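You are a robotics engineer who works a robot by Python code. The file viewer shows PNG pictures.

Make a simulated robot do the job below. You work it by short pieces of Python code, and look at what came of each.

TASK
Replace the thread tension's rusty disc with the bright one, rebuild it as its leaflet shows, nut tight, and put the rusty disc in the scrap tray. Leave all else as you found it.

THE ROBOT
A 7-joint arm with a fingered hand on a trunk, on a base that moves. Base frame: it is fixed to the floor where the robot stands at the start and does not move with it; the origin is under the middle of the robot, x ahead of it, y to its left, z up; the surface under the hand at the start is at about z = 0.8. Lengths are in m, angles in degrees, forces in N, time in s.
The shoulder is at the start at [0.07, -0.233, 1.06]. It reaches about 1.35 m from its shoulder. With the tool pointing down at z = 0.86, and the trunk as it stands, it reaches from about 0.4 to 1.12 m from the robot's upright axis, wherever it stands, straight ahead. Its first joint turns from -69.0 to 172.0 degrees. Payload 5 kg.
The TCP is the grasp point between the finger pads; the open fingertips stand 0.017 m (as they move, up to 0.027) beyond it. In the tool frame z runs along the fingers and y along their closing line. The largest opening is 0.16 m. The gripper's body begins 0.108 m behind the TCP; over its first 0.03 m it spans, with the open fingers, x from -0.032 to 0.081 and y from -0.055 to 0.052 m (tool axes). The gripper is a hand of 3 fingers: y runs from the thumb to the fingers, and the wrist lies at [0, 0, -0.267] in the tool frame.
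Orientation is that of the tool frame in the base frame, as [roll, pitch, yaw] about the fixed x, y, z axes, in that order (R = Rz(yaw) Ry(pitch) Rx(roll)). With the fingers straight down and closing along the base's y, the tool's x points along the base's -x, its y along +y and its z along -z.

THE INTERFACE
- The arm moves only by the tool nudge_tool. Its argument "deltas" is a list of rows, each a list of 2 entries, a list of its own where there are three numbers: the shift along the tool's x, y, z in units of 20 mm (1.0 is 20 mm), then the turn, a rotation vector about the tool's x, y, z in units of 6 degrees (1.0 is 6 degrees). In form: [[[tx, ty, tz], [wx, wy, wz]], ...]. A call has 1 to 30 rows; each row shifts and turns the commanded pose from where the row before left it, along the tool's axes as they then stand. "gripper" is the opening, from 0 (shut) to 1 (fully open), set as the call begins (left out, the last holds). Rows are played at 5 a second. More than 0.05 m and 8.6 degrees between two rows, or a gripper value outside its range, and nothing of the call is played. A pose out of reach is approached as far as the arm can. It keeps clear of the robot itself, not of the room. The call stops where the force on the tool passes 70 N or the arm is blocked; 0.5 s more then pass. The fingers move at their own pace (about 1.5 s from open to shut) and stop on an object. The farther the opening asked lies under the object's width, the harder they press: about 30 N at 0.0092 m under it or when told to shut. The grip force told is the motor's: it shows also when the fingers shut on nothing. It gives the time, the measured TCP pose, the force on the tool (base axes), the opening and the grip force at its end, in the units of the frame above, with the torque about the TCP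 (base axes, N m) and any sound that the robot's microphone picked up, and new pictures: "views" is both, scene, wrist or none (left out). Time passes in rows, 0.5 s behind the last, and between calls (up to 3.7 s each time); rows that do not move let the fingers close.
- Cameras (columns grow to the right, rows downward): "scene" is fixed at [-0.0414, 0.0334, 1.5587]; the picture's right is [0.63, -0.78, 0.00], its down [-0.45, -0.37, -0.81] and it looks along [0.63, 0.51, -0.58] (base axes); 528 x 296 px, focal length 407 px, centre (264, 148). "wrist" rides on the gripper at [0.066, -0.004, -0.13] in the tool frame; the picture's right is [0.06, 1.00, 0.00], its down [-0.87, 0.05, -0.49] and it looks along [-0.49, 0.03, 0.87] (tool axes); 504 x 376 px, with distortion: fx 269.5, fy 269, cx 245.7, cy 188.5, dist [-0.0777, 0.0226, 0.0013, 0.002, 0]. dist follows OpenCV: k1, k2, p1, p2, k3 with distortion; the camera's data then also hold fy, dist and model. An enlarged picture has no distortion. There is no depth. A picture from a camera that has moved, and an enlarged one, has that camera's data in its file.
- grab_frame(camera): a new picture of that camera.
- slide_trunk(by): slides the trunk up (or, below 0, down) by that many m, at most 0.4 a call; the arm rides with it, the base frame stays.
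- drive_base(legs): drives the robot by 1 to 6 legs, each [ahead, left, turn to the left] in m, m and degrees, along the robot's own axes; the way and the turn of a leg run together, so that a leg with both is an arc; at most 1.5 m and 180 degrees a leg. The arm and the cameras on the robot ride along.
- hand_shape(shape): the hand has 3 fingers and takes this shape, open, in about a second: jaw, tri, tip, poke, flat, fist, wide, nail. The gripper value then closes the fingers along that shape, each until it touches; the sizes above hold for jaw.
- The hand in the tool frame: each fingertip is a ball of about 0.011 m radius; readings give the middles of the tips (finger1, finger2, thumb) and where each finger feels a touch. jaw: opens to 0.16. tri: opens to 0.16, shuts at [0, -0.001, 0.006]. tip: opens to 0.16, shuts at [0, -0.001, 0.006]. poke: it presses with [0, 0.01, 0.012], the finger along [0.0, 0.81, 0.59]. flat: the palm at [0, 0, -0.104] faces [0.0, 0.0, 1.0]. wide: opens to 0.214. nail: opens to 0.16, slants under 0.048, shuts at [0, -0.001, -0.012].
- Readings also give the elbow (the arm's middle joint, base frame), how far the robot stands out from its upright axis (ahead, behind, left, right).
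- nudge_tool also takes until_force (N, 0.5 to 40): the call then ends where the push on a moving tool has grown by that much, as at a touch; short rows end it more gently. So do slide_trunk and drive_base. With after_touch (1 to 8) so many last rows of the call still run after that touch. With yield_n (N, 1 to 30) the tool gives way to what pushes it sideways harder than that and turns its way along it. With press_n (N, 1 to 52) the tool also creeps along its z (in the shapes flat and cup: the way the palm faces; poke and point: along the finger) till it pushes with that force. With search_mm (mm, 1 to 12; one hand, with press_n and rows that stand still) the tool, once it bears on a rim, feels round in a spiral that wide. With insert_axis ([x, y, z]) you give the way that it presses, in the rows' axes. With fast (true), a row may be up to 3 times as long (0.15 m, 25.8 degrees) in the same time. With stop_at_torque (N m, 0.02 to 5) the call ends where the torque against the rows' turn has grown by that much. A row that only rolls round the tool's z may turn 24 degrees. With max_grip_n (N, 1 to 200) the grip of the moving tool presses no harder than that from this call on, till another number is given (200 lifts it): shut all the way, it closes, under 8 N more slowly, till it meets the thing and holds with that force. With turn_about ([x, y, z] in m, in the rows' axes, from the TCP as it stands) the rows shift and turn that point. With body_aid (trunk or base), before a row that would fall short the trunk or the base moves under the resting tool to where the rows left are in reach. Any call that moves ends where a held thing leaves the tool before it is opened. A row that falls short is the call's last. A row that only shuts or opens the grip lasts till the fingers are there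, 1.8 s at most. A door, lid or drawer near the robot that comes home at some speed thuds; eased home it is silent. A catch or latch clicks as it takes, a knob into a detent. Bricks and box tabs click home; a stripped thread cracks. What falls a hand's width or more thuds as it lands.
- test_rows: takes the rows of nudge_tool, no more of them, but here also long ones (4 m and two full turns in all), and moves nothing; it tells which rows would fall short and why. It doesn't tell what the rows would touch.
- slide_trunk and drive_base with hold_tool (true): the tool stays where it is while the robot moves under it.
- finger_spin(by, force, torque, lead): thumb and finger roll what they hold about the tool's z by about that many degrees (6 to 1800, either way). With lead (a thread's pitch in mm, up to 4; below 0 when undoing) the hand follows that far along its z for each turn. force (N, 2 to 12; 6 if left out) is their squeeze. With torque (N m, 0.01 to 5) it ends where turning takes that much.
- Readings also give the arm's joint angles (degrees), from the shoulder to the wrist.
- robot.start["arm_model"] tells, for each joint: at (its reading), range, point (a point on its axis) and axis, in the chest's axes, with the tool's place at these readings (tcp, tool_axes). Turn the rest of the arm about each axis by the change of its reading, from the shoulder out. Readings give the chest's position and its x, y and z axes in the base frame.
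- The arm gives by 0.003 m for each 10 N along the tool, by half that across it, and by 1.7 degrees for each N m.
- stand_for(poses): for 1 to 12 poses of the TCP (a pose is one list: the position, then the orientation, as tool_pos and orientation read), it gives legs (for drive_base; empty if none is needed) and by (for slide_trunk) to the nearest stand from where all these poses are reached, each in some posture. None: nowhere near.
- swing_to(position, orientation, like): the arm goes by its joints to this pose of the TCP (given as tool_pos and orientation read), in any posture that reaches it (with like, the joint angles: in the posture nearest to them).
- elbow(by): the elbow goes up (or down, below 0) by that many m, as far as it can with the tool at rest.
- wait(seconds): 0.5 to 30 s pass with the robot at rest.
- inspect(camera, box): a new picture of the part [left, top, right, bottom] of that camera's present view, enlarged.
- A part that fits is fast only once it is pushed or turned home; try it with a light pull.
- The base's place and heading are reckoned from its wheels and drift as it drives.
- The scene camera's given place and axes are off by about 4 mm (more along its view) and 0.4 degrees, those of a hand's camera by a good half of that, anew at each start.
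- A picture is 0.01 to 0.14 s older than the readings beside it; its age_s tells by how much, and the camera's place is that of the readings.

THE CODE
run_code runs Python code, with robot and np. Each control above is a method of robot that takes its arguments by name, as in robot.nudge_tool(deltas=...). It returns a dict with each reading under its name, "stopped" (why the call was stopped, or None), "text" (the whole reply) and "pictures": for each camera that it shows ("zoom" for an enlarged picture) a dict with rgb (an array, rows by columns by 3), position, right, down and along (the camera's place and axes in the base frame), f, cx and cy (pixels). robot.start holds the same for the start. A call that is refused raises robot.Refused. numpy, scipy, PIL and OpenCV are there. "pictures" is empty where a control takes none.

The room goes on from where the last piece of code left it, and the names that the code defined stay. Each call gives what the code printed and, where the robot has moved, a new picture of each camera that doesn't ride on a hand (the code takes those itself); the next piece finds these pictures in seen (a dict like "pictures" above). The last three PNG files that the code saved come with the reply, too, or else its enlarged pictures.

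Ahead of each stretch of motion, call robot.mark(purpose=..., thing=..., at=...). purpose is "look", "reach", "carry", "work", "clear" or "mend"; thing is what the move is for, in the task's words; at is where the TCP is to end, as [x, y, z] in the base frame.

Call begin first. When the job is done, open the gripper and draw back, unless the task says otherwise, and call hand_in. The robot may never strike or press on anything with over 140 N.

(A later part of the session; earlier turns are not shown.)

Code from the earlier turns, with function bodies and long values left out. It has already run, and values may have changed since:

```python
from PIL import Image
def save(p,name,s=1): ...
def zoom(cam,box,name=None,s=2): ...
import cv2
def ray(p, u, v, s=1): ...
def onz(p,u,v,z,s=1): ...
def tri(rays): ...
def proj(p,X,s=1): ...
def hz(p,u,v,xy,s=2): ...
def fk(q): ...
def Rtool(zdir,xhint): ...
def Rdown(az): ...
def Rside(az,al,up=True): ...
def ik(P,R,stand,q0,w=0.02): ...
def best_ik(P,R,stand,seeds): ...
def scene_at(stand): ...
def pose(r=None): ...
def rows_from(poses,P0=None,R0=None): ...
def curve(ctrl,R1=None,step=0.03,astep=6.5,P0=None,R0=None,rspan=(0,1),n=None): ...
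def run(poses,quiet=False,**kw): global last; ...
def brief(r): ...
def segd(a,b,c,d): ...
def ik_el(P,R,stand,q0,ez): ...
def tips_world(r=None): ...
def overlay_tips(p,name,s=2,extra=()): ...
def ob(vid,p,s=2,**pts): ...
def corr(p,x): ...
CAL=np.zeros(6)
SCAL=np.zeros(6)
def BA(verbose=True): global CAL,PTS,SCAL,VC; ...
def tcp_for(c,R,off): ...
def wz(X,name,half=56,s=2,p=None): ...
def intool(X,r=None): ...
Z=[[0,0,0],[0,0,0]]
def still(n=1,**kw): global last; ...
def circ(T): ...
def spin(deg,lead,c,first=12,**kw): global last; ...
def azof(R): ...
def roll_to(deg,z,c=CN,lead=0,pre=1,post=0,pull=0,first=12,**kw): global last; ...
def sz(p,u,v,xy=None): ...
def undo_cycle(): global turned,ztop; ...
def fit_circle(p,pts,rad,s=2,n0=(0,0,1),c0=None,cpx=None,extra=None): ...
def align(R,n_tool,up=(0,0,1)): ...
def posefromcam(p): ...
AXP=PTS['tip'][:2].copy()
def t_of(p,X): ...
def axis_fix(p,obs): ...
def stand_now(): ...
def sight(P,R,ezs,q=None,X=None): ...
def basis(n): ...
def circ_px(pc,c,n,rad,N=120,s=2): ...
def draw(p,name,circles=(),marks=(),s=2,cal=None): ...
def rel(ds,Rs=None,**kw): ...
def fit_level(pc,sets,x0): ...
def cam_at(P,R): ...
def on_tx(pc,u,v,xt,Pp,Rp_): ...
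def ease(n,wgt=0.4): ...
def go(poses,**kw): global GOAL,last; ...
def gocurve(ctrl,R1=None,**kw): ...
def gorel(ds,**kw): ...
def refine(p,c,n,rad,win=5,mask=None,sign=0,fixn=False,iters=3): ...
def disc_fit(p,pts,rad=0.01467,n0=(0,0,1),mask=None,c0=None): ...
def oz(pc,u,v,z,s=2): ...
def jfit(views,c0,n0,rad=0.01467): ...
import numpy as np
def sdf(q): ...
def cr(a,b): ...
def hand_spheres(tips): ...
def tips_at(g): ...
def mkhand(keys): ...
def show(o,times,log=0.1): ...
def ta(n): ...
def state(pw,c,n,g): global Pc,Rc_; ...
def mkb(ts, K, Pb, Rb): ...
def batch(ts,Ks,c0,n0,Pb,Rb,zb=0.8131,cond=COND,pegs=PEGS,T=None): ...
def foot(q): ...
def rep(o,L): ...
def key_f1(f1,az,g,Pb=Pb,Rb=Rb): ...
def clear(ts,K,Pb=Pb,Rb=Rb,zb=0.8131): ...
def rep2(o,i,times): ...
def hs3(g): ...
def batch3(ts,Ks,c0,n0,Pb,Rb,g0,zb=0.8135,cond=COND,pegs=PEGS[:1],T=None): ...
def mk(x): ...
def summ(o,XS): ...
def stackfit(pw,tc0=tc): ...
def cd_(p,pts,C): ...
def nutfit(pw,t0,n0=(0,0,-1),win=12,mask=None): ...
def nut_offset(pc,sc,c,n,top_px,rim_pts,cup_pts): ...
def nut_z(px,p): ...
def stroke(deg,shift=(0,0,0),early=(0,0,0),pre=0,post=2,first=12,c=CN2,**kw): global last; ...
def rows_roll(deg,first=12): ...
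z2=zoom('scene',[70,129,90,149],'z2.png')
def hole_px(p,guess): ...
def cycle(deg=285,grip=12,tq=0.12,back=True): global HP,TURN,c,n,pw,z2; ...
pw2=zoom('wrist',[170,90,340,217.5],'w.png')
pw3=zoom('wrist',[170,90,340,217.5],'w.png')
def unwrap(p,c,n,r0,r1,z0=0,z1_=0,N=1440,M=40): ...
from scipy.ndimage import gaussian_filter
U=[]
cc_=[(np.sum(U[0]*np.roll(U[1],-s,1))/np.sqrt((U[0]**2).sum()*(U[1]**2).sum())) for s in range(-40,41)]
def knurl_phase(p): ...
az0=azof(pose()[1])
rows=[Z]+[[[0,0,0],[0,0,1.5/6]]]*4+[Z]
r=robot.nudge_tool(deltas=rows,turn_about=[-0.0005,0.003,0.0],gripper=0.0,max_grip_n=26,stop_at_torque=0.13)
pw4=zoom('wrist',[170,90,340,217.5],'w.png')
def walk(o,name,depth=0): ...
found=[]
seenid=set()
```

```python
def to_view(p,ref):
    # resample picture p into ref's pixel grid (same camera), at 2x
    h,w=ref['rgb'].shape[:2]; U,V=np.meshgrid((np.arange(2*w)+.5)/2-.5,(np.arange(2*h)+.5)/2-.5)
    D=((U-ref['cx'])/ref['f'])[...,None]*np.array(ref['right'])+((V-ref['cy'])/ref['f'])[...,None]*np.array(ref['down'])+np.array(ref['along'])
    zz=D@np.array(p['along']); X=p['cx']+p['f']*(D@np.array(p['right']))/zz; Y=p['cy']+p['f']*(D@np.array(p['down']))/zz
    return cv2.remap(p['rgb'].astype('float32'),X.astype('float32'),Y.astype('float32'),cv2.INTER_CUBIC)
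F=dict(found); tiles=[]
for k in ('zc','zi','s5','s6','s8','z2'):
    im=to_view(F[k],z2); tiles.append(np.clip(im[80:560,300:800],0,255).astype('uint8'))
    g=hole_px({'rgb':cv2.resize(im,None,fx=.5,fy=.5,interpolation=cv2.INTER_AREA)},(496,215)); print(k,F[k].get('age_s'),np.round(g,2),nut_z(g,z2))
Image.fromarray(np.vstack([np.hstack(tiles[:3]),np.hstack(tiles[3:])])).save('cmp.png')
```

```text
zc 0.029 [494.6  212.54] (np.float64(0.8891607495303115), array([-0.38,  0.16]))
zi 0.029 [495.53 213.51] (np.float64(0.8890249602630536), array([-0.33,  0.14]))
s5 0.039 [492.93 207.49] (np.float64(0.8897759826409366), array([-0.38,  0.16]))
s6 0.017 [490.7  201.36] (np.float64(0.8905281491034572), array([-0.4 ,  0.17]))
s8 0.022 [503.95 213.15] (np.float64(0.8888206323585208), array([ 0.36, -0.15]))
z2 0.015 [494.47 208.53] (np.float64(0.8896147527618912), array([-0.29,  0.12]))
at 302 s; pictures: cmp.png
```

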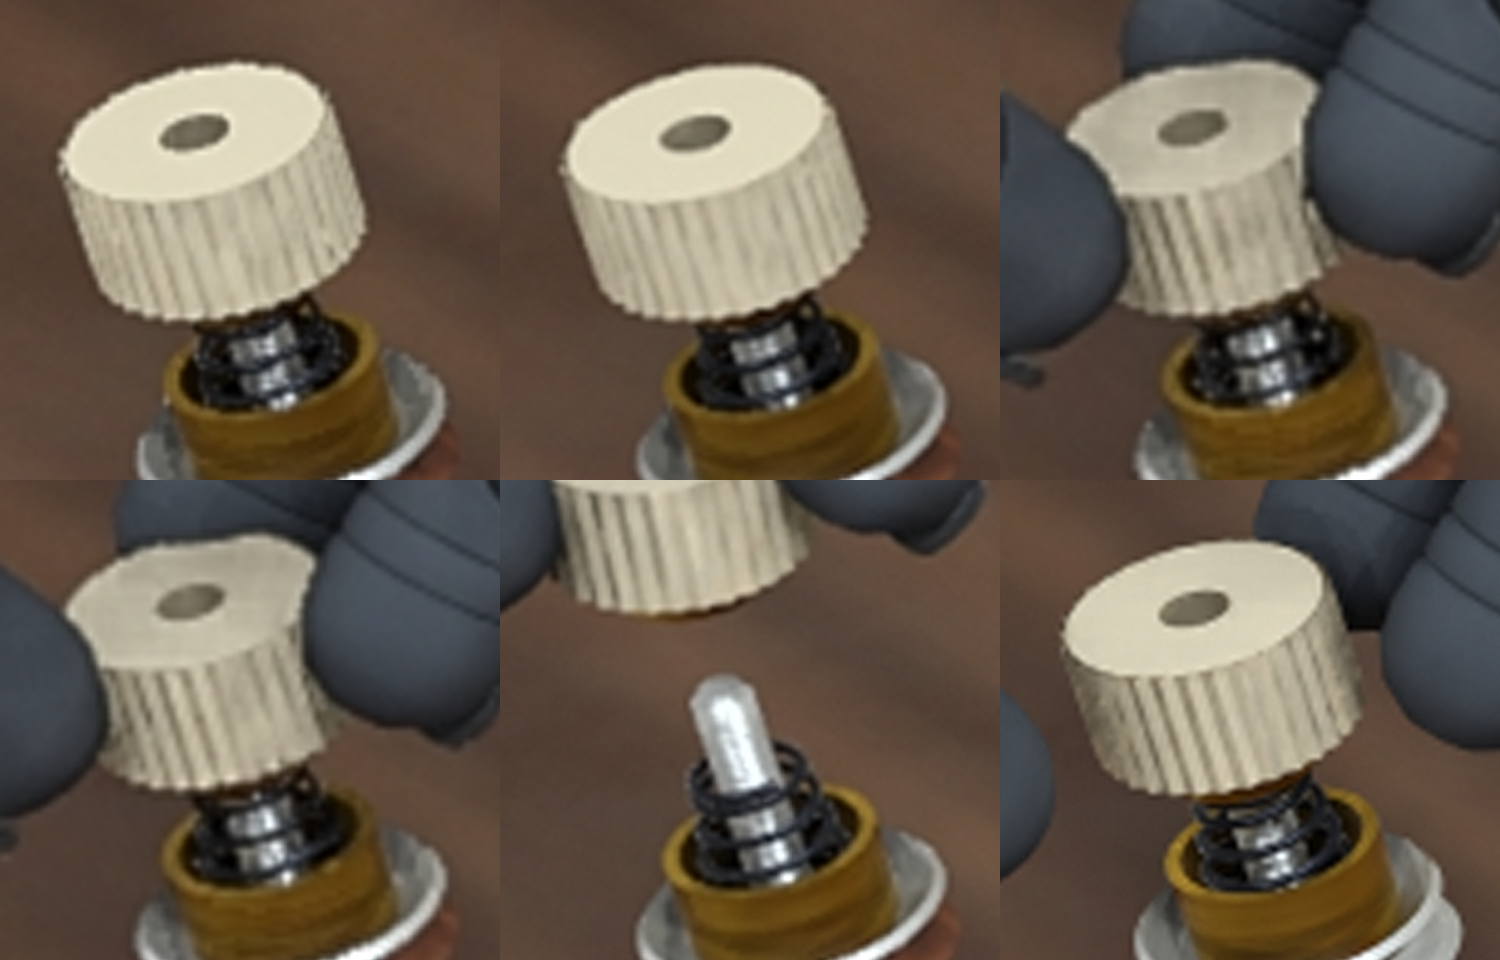

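```python
P,R=pose(); Pe=P+np.array([-0.04,-0.05,0.15])
robot.mark(purpose='clear',thing='nut',at=[float(x) for x in Pe])
path=[(P+[0,0,0.0002],R),(P+[0,0,0.002],R),(P+[0,0,0.012],R),(P+[0,0,0.028],R)]
path+=curve([P+[0,0,0.10],Pe],Rdown(165),P0=path[-1][0],R0=R,n=6)
print(robot.test_rows(deltas=rows_from(path))['text'])
r=run(path,gripper=1.0,max_grip_n=200)
pw=wz([AXP[0],AXP[1],0.86],'w.png',half=45)
z2=zoom('scene',[66,130,98,166],'z2.png')
```

```text
every row is in reach
fingertips at the last pose, as now bent (base frame): [[0.333, 1.044, 1.029], [0.362, 1.038, 1.03], [0.338, 1.008, 1.032]]
stop: None | t 306.8 pos [0.3428, 1.0239, 1.0362] ori [-179.8, -0.1, 164.6] F [1.1, 0.1, 0.2] T [0.04, -0.01, -0.02] gap 0.1595 gf 0.0 
  tips [[0.015, 0.0912, 0.0063], [-0.0144, 0.0904, 0.0059], [-0.0008, -0.092, 0.0046]] q [119.7, -3.9, -97.7, 111.6, -69.7, 23.9, 132.9] elb [0.4065, 0.613, 1.5112]
   ["joints allow a turn about the tool's z of: [40.0, -290.0]"]
at 307 s; pictures: scene, w.png, z2.png
```

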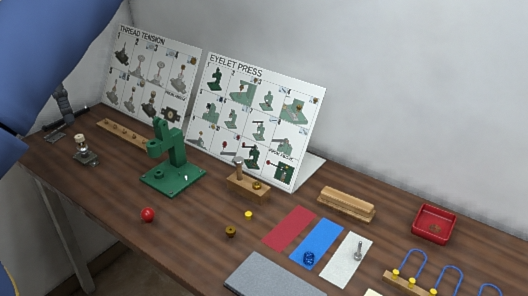

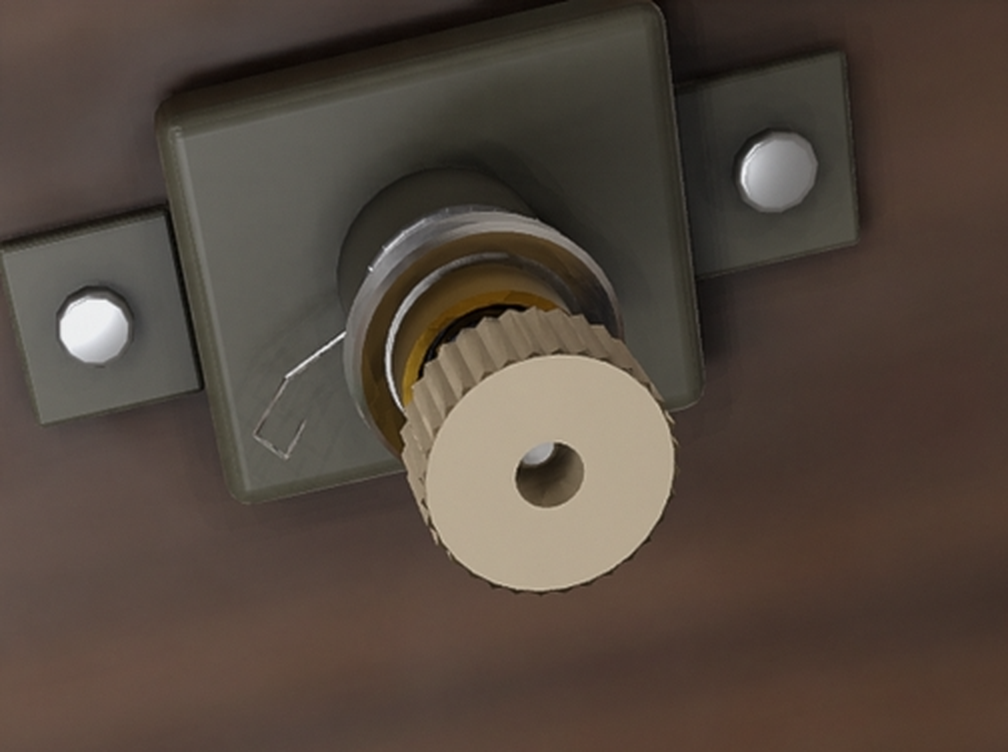

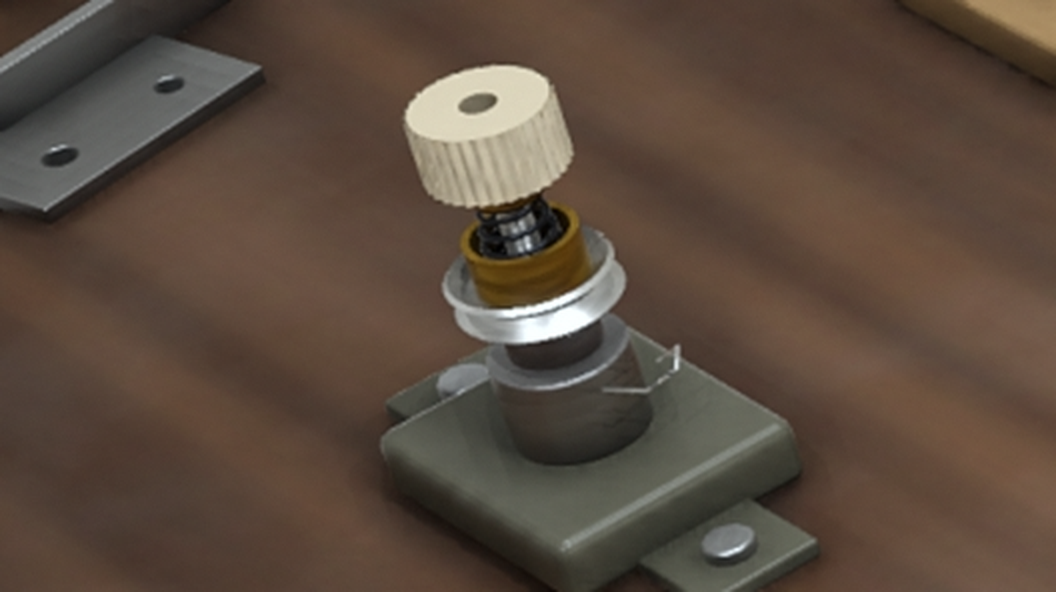

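```python
zr=zoom('scene',[70,129,90,149]); print('now',hole_px(zr,(497,216)),nut_z(hole_px(zr,(497,216)),zr))
for k in ('zi','zc'):
    p0=F[k]; u=proj(seen['scene'],np.array(p0['position'])+np.array(p0['along'])+((263.5-p0['cx'])/p0['f'])*np.array(p0['right'])+((147.5-p0['cy'])/p0['f'])*np.array(p0['down']))+0.5
    hh=148*407/p0['f']; p1=zoom('scene',[float(round(u[0])-hh),float(round(u[1])-hh),float(round(u[0])+hh),float(round(u[1])+hh)])
    out=[]
    for p in (p0,p1):
        im=to_view(p,zr); g=hole_px({'rgb':cv2.resize(im,None,fx=.5,fy=.5,interpolation=cv2.INTER_AREA)},(496,215)); out.append(nut_z(g,zr)[0])
    print(k,round(p0['f']),round(p1['f']),'as found',round(out[0],5),'now',round(out[1],5))
tr=zoom('scene',[400,198,470,250],'tray.png')
now=robot.grab_frame(camera='scene')['pictures']['scene']
A=np.vstack([F['S0']['rgb'],now['rgb']]).astype('uint8'); Image.fromarray(A).resize((1056,1184),Image.BICUBIC).save('both.png')
```

```text
now [496.3202 215.4209] (np.float64(0.8887868719621338), array([-0.32,  0.13]))
zi 3009 3009 as found 0.88902 now 0.88901
zc 2407 2407 as found 0.88916 now 0.88912
at 307 s; pictures: tray.png, both.png
```

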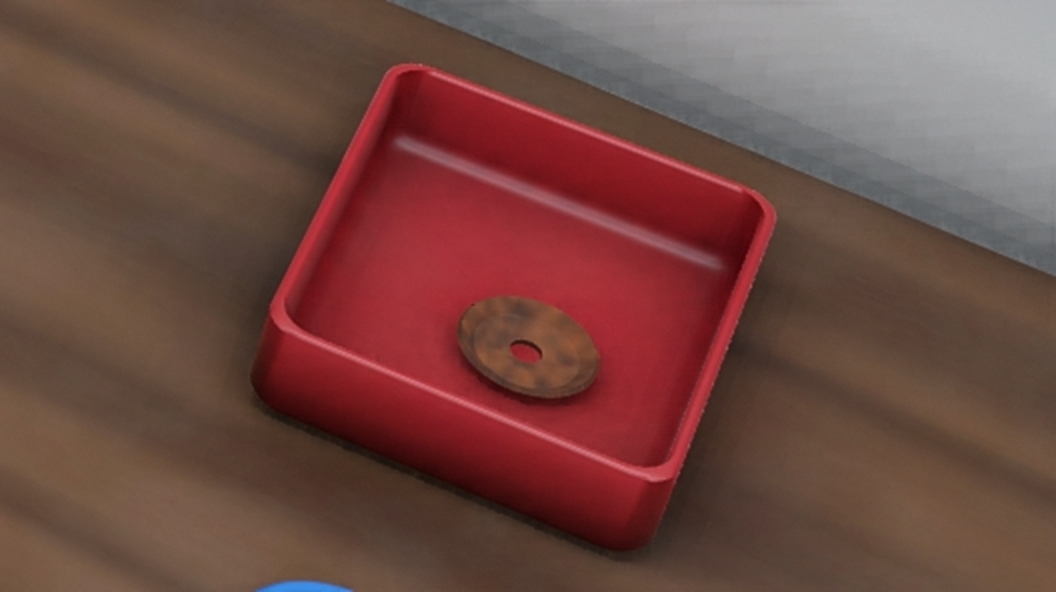

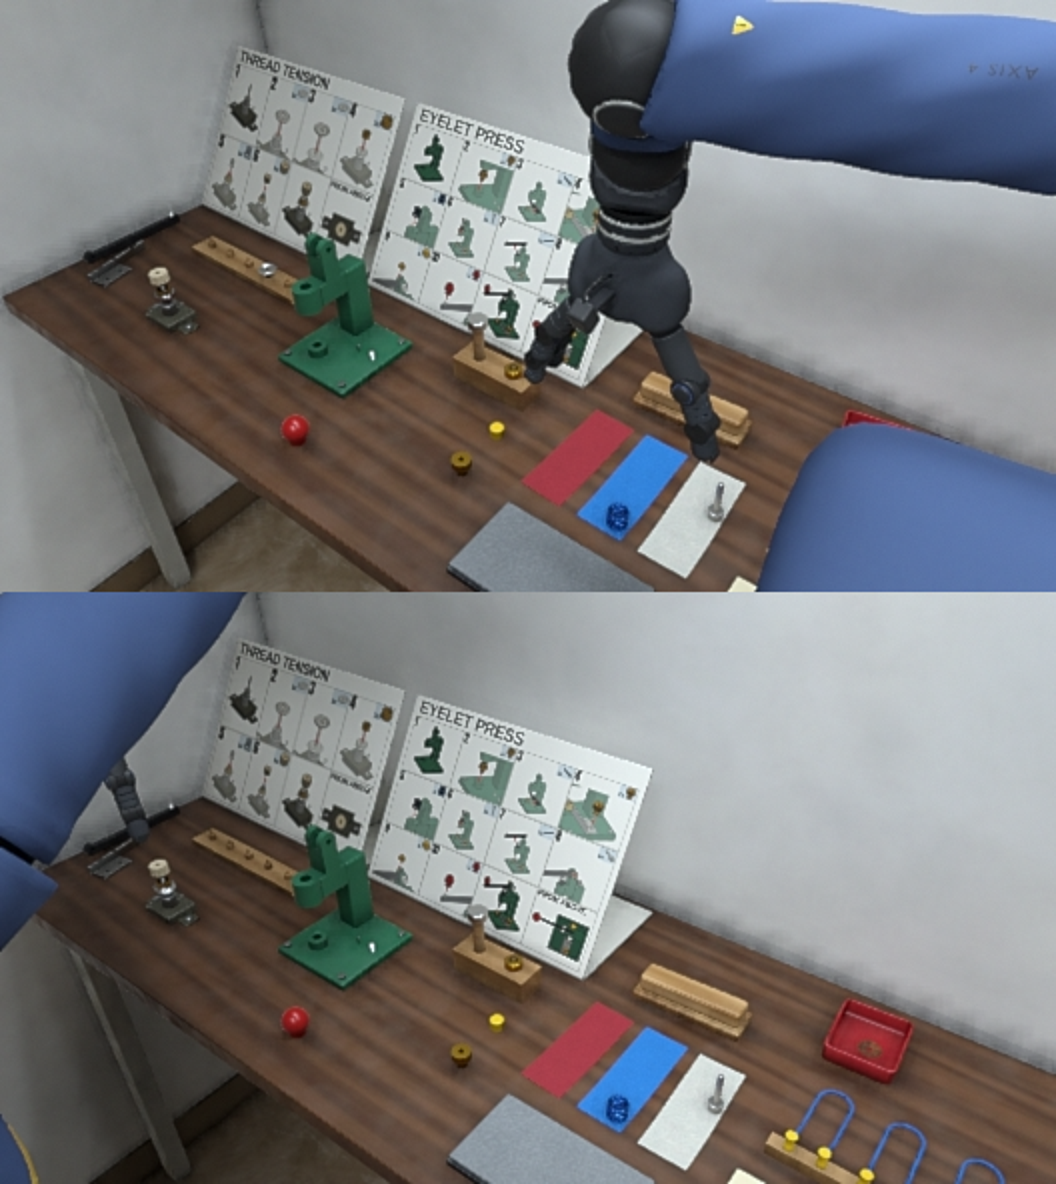

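```python
def world_phase(p,c0,win=8):
    Pw,Rw=posefromcam(p); c_n,n_n,e,k=refine(p,np.array(c0),np.array([0,0,1.]),0.0122,win=win,iters=5)
    a=unwrap(p,c_n,n_n,0.01245,0.01275,-0.0002,-0.0002,N=2880,M=6).mean((0,2)); ang=np.linspace(-np.pi,np.pi,2880,endpoint=False)
    v=p['position']-c_n; va=np.arctan2(v@np.cross(n_n,Rw[:,0]),v@Rw[:,0]); m=np.abs((ang-va)%(2*np.pi)-np.pi)<np.radians(45)
    a=a-gaussian_filter(a,90,mode='wrap'); z=(a*m*np.exp(-32j*ang)).sum()
    return round((azof(Rw)-np.degrees(np.angle(z))/32)%11.25,2),round(e,2),round(abs(z)/m.sum(),1)
for nm,p in (('first stop',pw2),('snug 1',pw3),('snug 2',pw4)):
    Pw,Rw=posefromcam(p); print(nm,world_phase(p,Pw+Rw@np.array([-0.0014,0.0033,-0.0033])))
pc=corr(pw,CAL); c0,n0,e=fit_circle(pc,[(555,354),(490,372),(442,420),(427,480),(448,550),(530,590),(610,570),(665,510),(675,450),(635,382)],0.0122,c0=np.array([0.386,1.077,0.888]))
print('released',world_phase(pw,c0,4))
```

```text
first stop (np.float64(2.6), np.float64(0.39), np.float64(7.3))
snug 1 (np.float64(1.55), np.float64(0.36), np.float64(8.0))
snug 2 (np.float64(6.91), np.float64(0.44), np.float64(8.6))
released (np.float64(6.7), np.float64(0.3), np.float64(5.6))
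at 307 s; pictures: none, as the robot has not moved
```

Request:
hand_in()

```text
Handed in.
```

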